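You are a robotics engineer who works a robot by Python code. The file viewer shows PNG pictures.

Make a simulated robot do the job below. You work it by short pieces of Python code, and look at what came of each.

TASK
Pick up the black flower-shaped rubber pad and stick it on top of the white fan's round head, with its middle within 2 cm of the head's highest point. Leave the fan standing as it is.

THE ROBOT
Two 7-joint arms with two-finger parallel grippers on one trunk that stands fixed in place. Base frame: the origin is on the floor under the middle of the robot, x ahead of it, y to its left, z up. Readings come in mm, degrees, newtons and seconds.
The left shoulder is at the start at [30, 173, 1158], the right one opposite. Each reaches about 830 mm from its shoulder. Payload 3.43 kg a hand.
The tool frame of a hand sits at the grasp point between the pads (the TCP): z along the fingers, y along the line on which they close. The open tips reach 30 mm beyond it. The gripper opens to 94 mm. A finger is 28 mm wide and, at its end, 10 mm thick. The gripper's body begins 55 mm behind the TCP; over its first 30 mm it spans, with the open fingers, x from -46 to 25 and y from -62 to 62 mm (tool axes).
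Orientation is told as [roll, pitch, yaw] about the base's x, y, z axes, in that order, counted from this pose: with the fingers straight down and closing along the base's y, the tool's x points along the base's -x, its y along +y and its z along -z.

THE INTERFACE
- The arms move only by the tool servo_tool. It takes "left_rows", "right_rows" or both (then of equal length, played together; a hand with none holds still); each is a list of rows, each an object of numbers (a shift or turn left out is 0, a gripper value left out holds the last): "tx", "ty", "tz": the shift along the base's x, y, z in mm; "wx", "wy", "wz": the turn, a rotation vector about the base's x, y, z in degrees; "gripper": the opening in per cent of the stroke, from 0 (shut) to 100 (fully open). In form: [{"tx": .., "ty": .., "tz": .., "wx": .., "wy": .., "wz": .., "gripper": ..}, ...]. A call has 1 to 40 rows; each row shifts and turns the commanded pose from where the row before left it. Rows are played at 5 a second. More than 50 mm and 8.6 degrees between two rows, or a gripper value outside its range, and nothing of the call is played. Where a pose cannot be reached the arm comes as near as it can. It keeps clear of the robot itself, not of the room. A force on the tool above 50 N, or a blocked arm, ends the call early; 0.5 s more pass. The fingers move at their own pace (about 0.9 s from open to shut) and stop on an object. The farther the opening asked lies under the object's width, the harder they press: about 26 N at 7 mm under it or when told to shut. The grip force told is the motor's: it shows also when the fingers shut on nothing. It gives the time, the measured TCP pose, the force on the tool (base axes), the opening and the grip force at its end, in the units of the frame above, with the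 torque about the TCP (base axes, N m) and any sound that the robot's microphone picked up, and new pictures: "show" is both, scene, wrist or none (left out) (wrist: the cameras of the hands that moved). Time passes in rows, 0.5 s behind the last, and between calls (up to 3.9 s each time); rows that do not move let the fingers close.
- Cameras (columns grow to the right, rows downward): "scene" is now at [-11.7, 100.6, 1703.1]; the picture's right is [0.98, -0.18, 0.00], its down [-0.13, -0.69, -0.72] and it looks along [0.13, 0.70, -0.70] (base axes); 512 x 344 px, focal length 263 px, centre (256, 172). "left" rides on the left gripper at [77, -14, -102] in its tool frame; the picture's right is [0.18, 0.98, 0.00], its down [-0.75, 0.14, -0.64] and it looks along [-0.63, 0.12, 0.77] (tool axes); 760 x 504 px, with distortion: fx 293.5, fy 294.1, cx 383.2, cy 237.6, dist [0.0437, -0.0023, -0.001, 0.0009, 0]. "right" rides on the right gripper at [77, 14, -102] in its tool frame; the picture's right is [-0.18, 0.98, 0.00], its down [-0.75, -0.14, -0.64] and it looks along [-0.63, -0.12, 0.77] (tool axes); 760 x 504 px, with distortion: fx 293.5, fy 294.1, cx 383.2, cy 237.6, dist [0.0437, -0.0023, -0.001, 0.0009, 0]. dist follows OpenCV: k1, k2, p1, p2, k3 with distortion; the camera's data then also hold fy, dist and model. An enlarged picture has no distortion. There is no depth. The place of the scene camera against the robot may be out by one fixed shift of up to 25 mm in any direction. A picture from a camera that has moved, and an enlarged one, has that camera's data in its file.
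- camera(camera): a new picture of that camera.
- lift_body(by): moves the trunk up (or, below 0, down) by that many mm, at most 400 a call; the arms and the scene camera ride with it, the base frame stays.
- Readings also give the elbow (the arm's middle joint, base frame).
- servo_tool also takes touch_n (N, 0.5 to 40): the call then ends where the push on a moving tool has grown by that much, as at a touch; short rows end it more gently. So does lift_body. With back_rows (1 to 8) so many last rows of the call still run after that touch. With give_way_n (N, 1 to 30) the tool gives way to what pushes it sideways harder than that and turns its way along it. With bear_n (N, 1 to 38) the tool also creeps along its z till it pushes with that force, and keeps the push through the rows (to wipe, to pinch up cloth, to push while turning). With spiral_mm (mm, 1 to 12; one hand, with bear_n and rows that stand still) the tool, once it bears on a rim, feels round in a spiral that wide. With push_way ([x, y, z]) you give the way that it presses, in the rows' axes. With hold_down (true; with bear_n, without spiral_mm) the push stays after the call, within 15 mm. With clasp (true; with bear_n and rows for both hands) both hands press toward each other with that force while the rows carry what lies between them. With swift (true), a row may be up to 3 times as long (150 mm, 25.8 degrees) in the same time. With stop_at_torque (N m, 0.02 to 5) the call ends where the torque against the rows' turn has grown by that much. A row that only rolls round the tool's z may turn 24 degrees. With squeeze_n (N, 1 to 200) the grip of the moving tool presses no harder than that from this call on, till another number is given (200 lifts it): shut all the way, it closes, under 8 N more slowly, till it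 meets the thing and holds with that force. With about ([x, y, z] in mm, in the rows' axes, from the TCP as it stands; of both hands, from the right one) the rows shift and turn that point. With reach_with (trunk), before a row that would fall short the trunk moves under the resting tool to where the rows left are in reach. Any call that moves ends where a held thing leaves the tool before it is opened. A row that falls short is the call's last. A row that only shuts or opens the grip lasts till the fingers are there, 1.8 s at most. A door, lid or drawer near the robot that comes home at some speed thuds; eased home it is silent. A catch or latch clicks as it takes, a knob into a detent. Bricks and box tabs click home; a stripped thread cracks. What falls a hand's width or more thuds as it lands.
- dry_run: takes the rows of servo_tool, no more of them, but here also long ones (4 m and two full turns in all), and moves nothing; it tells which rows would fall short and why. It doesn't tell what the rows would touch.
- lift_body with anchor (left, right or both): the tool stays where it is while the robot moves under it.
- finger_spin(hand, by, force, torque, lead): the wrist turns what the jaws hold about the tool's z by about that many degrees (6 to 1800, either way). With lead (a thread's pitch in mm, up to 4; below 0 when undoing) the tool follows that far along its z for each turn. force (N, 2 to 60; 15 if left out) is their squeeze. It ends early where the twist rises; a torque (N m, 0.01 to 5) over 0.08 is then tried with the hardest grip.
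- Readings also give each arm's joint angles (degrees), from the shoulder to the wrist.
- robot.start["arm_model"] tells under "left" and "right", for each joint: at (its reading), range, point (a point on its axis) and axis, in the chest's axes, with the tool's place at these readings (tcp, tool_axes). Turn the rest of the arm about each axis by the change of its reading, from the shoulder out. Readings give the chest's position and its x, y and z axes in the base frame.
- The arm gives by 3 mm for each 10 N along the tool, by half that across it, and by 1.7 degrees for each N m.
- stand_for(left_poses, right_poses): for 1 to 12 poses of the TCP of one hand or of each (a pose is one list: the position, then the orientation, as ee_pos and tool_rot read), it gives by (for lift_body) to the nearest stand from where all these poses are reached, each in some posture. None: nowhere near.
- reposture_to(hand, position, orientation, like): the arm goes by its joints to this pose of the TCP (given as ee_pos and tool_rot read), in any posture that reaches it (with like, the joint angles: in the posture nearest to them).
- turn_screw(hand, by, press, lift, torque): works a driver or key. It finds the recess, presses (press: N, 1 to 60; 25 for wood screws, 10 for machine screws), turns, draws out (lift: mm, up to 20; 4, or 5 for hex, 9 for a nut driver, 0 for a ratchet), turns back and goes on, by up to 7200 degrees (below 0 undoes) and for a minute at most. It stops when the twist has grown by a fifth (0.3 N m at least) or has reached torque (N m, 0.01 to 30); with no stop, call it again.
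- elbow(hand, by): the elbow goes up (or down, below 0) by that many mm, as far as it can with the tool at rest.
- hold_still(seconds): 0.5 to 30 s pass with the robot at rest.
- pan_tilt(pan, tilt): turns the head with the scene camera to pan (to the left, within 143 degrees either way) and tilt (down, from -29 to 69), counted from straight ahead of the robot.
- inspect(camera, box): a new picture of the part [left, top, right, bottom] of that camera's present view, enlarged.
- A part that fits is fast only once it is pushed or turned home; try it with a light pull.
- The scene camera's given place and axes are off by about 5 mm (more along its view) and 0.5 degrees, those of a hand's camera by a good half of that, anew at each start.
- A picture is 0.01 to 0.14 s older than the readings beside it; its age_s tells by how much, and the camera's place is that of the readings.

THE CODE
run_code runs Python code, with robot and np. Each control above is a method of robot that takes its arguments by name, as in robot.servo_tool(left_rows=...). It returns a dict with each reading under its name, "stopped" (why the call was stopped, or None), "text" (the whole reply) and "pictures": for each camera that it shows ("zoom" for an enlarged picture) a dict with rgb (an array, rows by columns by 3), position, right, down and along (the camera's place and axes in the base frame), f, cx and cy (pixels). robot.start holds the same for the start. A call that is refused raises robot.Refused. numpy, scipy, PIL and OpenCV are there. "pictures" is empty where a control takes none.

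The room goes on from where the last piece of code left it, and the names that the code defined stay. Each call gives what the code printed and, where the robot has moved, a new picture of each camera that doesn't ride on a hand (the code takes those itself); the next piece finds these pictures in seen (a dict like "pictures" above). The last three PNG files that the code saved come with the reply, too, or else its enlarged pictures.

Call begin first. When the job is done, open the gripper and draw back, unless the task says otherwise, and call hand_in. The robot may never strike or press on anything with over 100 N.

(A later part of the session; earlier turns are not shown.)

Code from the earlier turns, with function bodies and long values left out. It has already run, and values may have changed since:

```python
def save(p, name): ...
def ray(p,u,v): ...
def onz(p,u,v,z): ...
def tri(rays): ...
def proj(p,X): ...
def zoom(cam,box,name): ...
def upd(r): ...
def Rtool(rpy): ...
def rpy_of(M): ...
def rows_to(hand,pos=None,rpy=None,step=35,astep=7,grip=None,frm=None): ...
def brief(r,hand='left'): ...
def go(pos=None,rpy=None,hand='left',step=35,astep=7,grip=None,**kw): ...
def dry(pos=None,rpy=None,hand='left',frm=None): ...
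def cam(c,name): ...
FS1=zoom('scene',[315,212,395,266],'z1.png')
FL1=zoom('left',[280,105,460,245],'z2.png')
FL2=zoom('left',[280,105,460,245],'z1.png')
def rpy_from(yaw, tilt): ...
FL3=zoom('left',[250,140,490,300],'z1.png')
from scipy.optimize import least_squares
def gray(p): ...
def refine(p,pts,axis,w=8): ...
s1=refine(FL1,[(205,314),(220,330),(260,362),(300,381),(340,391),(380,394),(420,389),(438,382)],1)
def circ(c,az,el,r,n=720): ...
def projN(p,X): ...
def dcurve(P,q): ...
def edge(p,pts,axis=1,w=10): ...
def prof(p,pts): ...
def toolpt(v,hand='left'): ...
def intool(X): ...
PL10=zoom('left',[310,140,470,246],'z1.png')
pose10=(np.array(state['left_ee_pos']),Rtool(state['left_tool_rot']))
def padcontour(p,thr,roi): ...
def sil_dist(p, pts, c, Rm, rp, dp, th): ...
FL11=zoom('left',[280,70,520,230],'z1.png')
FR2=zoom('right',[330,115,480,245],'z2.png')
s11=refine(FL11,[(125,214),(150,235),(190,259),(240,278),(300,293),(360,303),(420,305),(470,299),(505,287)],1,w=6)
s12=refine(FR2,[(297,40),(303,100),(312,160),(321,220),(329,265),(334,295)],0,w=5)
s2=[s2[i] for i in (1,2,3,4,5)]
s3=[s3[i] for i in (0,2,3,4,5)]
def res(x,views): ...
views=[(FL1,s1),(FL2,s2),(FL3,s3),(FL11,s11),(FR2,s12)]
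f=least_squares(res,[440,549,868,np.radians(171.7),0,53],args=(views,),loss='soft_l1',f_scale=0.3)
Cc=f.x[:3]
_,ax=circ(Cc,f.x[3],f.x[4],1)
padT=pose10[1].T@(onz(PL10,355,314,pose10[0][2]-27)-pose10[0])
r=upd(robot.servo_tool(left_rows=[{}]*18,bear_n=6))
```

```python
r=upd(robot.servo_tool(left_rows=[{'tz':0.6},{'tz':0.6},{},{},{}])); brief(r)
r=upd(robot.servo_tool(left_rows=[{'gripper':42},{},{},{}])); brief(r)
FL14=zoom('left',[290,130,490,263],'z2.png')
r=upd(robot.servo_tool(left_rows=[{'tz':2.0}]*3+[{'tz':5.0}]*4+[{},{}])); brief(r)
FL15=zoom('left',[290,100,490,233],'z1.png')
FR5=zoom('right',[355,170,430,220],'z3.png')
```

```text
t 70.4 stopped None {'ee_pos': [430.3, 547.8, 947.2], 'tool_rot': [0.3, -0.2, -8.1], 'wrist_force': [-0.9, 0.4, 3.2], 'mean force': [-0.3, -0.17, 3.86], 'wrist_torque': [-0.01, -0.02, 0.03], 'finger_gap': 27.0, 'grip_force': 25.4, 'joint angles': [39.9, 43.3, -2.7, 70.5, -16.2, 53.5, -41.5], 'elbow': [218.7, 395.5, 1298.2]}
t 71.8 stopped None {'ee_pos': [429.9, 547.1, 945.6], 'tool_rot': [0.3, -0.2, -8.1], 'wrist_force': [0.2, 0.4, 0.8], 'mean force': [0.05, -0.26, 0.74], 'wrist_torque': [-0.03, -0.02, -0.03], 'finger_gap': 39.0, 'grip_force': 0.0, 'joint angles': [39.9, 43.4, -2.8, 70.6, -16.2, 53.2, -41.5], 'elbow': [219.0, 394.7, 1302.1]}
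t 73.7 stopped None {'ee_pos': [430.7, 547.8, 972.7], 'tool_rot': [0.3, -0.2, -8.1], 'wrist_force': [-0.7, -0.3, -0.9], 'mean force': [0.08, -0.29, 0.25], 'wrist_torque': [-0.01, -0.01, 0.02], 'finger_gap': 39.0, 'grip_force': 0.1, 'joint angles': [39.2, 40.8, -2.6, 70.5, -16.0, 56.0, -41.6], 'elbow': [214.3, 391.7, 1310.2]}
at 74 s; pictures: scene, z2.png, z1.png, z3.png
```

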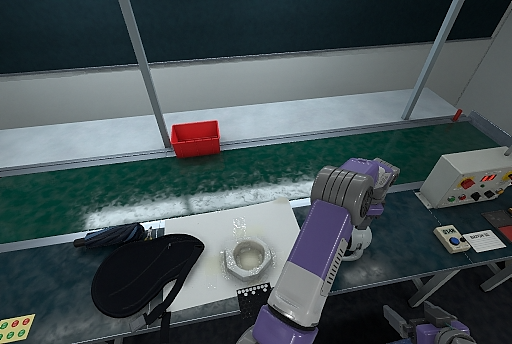

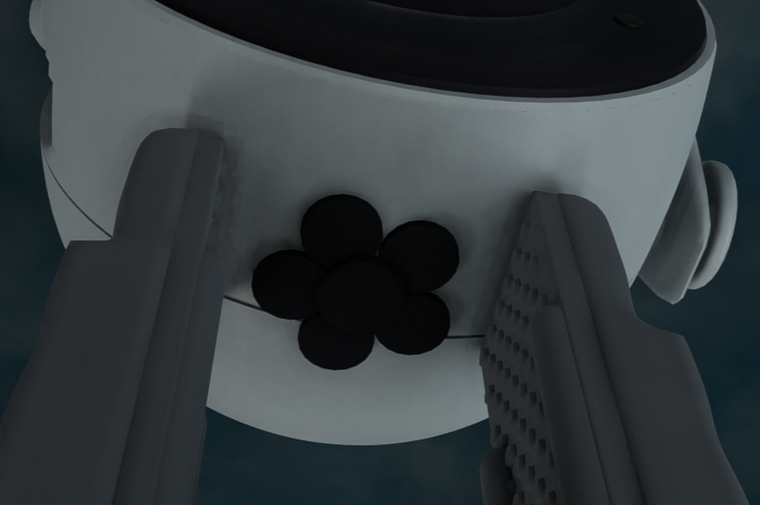

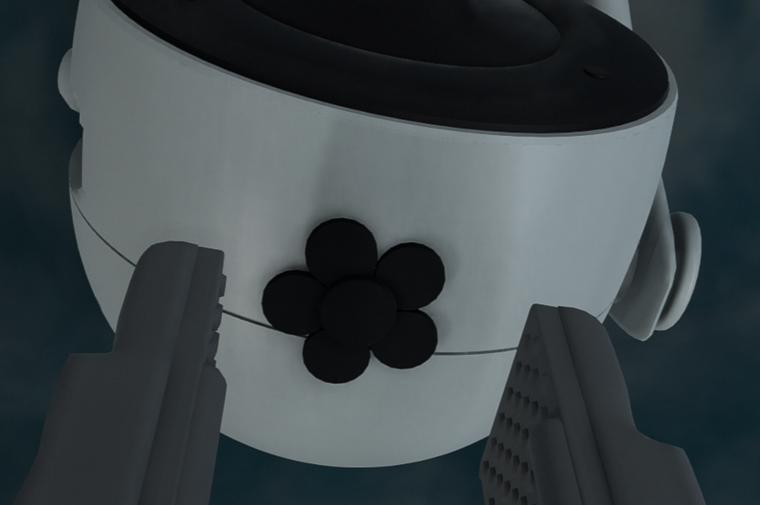

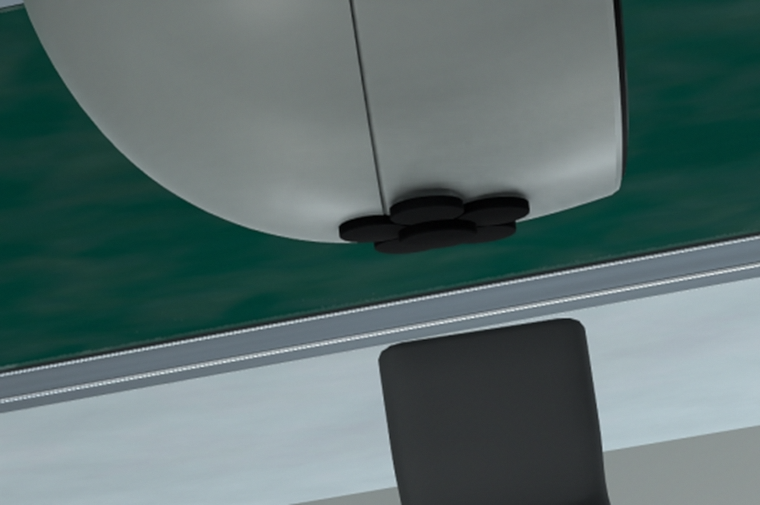

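```python
r=upd(robot.servo_tool(left_rows=[{'gripper':1,'tx':3.0,'ty':-0.3},{},{},{},{}])); brief(r)
r=upd(robot.servo_tool(left_rows=[{'tz':-4.0}]*4+[{},{}])); brief(r)
r=upd(robot.servo_tool(left_rows=[{'tz':-1.0}]*12,touch_n=2.0)); brief(r)
r=upd(robot.servo_tool(left_rows=[{}]*22,bear_n=10)); brief(r)
FR6=zoom('right',[355,170,430,220],'z3.png')
r=upd(robot.servo_tool(left_rows=[{'tz':1.5}]*4+[{'tz':6.0}]*4+[{},{}])); brief(r)
FR7=zoom('right',[355,170,430,220],'z2.png')
```

```text
t 74.8 stopped None {'ee_pos': [432.9, 547.7, 971.4], 'tool_rot': [0.3, -0.2, -8.1], 'wrist_force': [0.2, -0.5, -0.3], 'mean force': [0.07, -0.21, 0.0], 'wrist_torque': [-0.03, 0.02, -0.02], 'finger_gap': 0.3, 'grip_force': 19.6, 'joint angles': [39.0, 41.2, -2.6, 69.8, -16.0, 56.3, -41.5], 'elbow': [215.3, 389.4, 1311.8]}
t 76.1 stopped None {'ee_pos': [433.0, 548.5, 954.9], 'tool_rot': [0.3, -0.2, -8.1], 'wrist_force': [0.2, 0.3, -0.2], 'mean force': [0.5, -0.2, 0.17], 'wrist_torque': [-0.02, 0.01, -0.02], 'finger_gap': 0.3, 'grip_force': 19.9, 'joint angles': [39.4, 42.8, -2.8, 69.9, -16.1, 54.6, -41.4], 'elbow': [219.2, 392.8, 1302.2]}
t 78.0 stopped stopped in row 7 (left hand): the force on the tool changed by as much as was asked; the commanded pose now lies on the row's line, as far along as the tool got {'ee_pos': [433.0, 546.8, 950.9], 'tool_rot': [0.3, -0.2, -8.1], 'wrist_force': [0.4, -0.5, 0.2], 'wrist_torque': [0.02, 0.02, 0.01], 'finger_gap': 0.3, 'grip_force': 19.1, 'joint angles': [39.5, 43.2, -2.8, 69.9, -16.1, 54.2, -41.4], 'elbow': [217.6, 394.4, 1300.8]}
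t 82.5 stopped None {'ee_pos': [433.0, 546.9, 950.7], 'tool_rot': [0.3, -0.3, -8.1], 'wrist_force': [-0.8, -0.9, 9.8], 'mean force': [-1.35, -0.7, 9.75], 'wrist_torque': [-0.01, 0.1, 0.04], 'finger_gap': 0.3, 'grip_force': 19.8, 'joint angles': [39.5, 43.4, -2.9, 69.7, -16.1, 54.0, -41.4], 'elbow': [222.5, 392.2, 1301.1]}
t 84.8 stopped None {'ee_pos': [433.4, 547.4, 975.4], 'tool_rot': [0.2, -0.1, -8.1], 'wrist_force': [-0.3, -0.1, -0.1], 'mean force': [-0.29, 0.03, 0.02], 'wrist_torque': [-0.02, 0.01, -0.01], 'finger_gap': 0.3, 'grip_force': 19.8, 'joint angles': [38.8, 40.7, -2.8, 70.0, -15.9, 56.7, -41.5], 'elbow': [214.5, 390.4, 1314.5]}
at 85 s; pictures: scene, z3.png, z2.png
```

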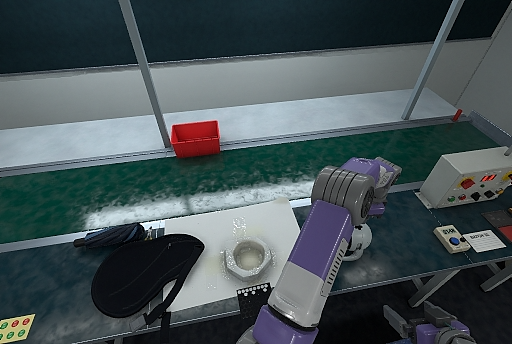

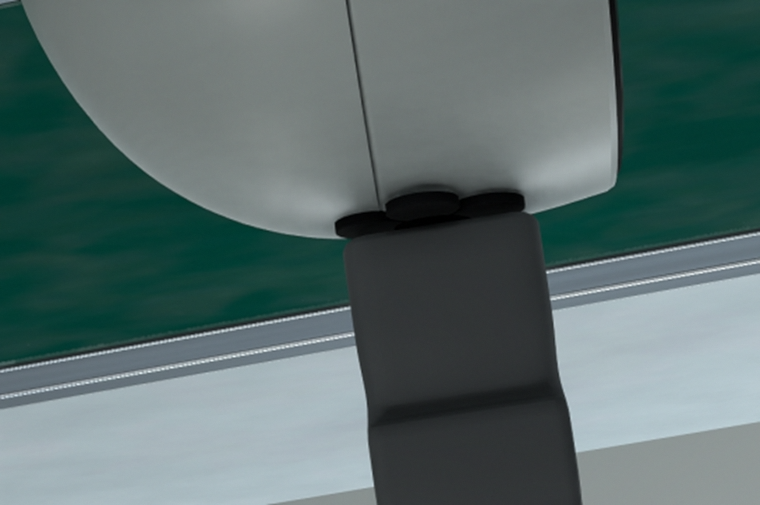

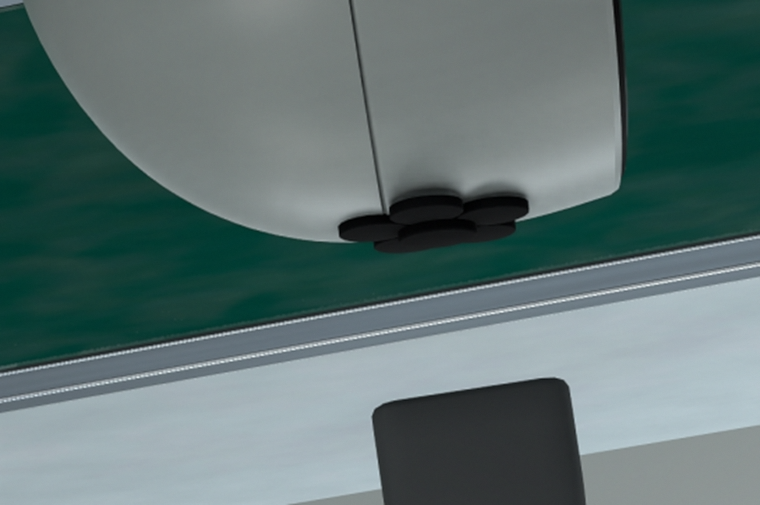

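```python
go([433,547,1080],step=25,grip=100)
go([300,560,1130],[0,0,0],step=30)
r=upd(robot.hold_still(seconds=5))
FLe=zoom('left',[280,105,460,245],'z1.png')
FSe=zoom('scene',[315,212,395,266],'z2.png')
FRe=zoom('right',[355,170,430,220],'z3.png')
def blob(p,roi,thr=30):
    g=gray(p)[roi[1]:roi[3],roi[0]:roi[2]]; ys,xs=np.nonzero(g<thr); return xs.mean()+roi[0],ys.mean()+roi[1],len(xs)
top=Cc+6*ax+[0,0,48]
u=proj(FLe,top); print(u); b=blob(FLe,[int(u[0]-50),int(u[1]-45),int(u[0]+50),int(u[1]+45)]); print(b)
X=onz(FLe,b[0],b[1],920); print('pad',X,'top',top,'dist xy',np.linalg.norm((X-top)[:2]))
print('scene diff',np.abs(gray(FSe)-gray(FS1))[230:320,130:320].mean())
```

```text
t 86.2 stopped None {'ee_pos': [433.6, 546.1, 1080.9], 'tool_rot': [0.4, -0.4, -8.1], 'wrist_force': [0.1, -0.2, 0.4], 'wrist_torque': [-0.01, 0.0, -0.01], 'finger_gap': 94.0, 'grip_force': 0.0, 'joint angles': [35.9, 32.9, -2.4, 64.6, -15.3, 70.1, -42.2], 'elbow': [194.1, 374.2, 1353.1]}
t 87.7 stopped None {'ee_pos': [298.1, 561.9, 1129.2], 'tool_rot': [-0.5, 0.2, 0.1], 'wrist_force': [1.0, 1.0, 0.7], 'wrist_torque': [-0.03, -0.06, -0.01], 'finger_gap': 94.0, 'grip_force': 0.2, 'joint angles': [43.6, 13.1, -6.2, 85.0, -12.3, 67.4, -46.0], 'elbow': [107.4, 352.5, 1417.9]}
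[325.00258682 368.48767223]
(np.float64(325.9030215827338), np.float64(374.5315107913669), 3475)
pad [436.37145348 548.74910183 920.        ] top [435.19399759 548.15122824 918.09121928] dist xy 1.320551095158328
scene diff 1.9232748538011697
at 93 s; pictures: scene, z1.png, z2.png, z3.png
```

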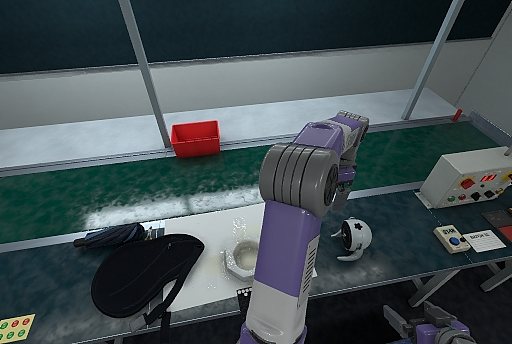

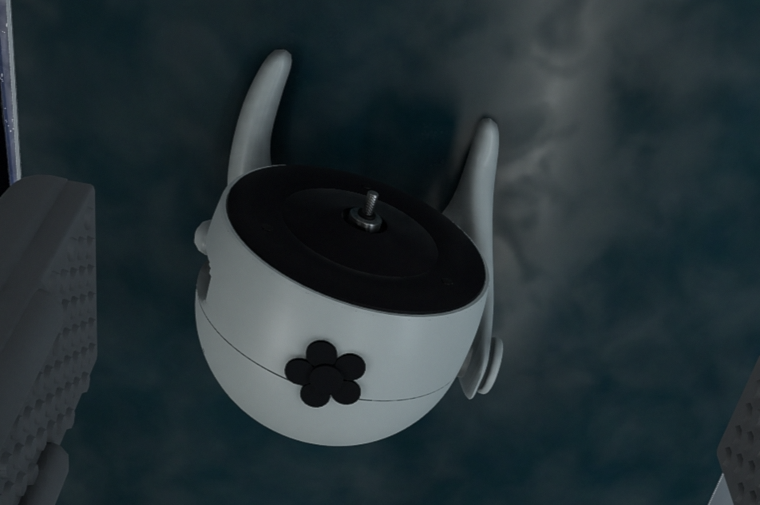

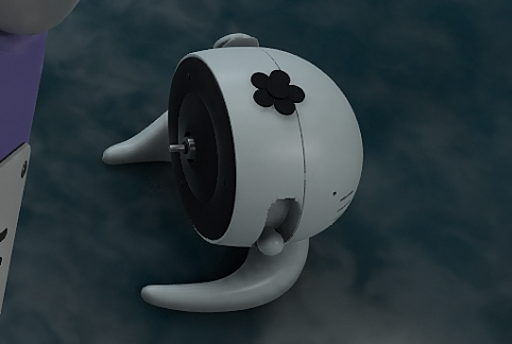

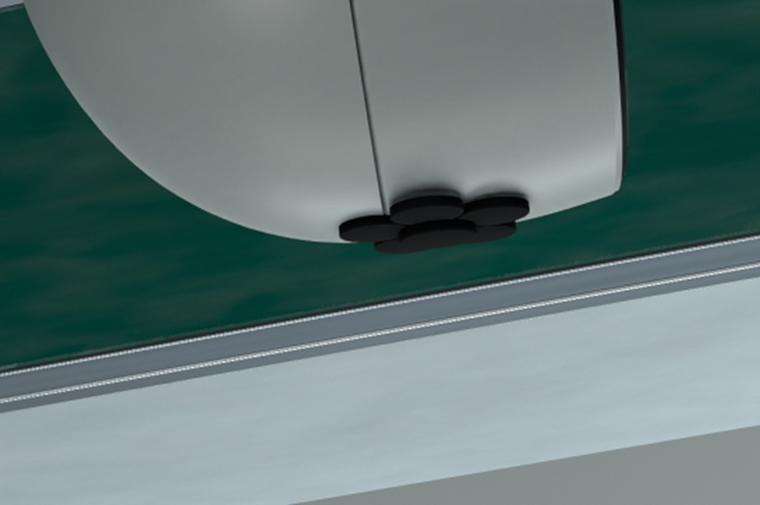

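Request:
hand_in()

```text
Handed in.
```

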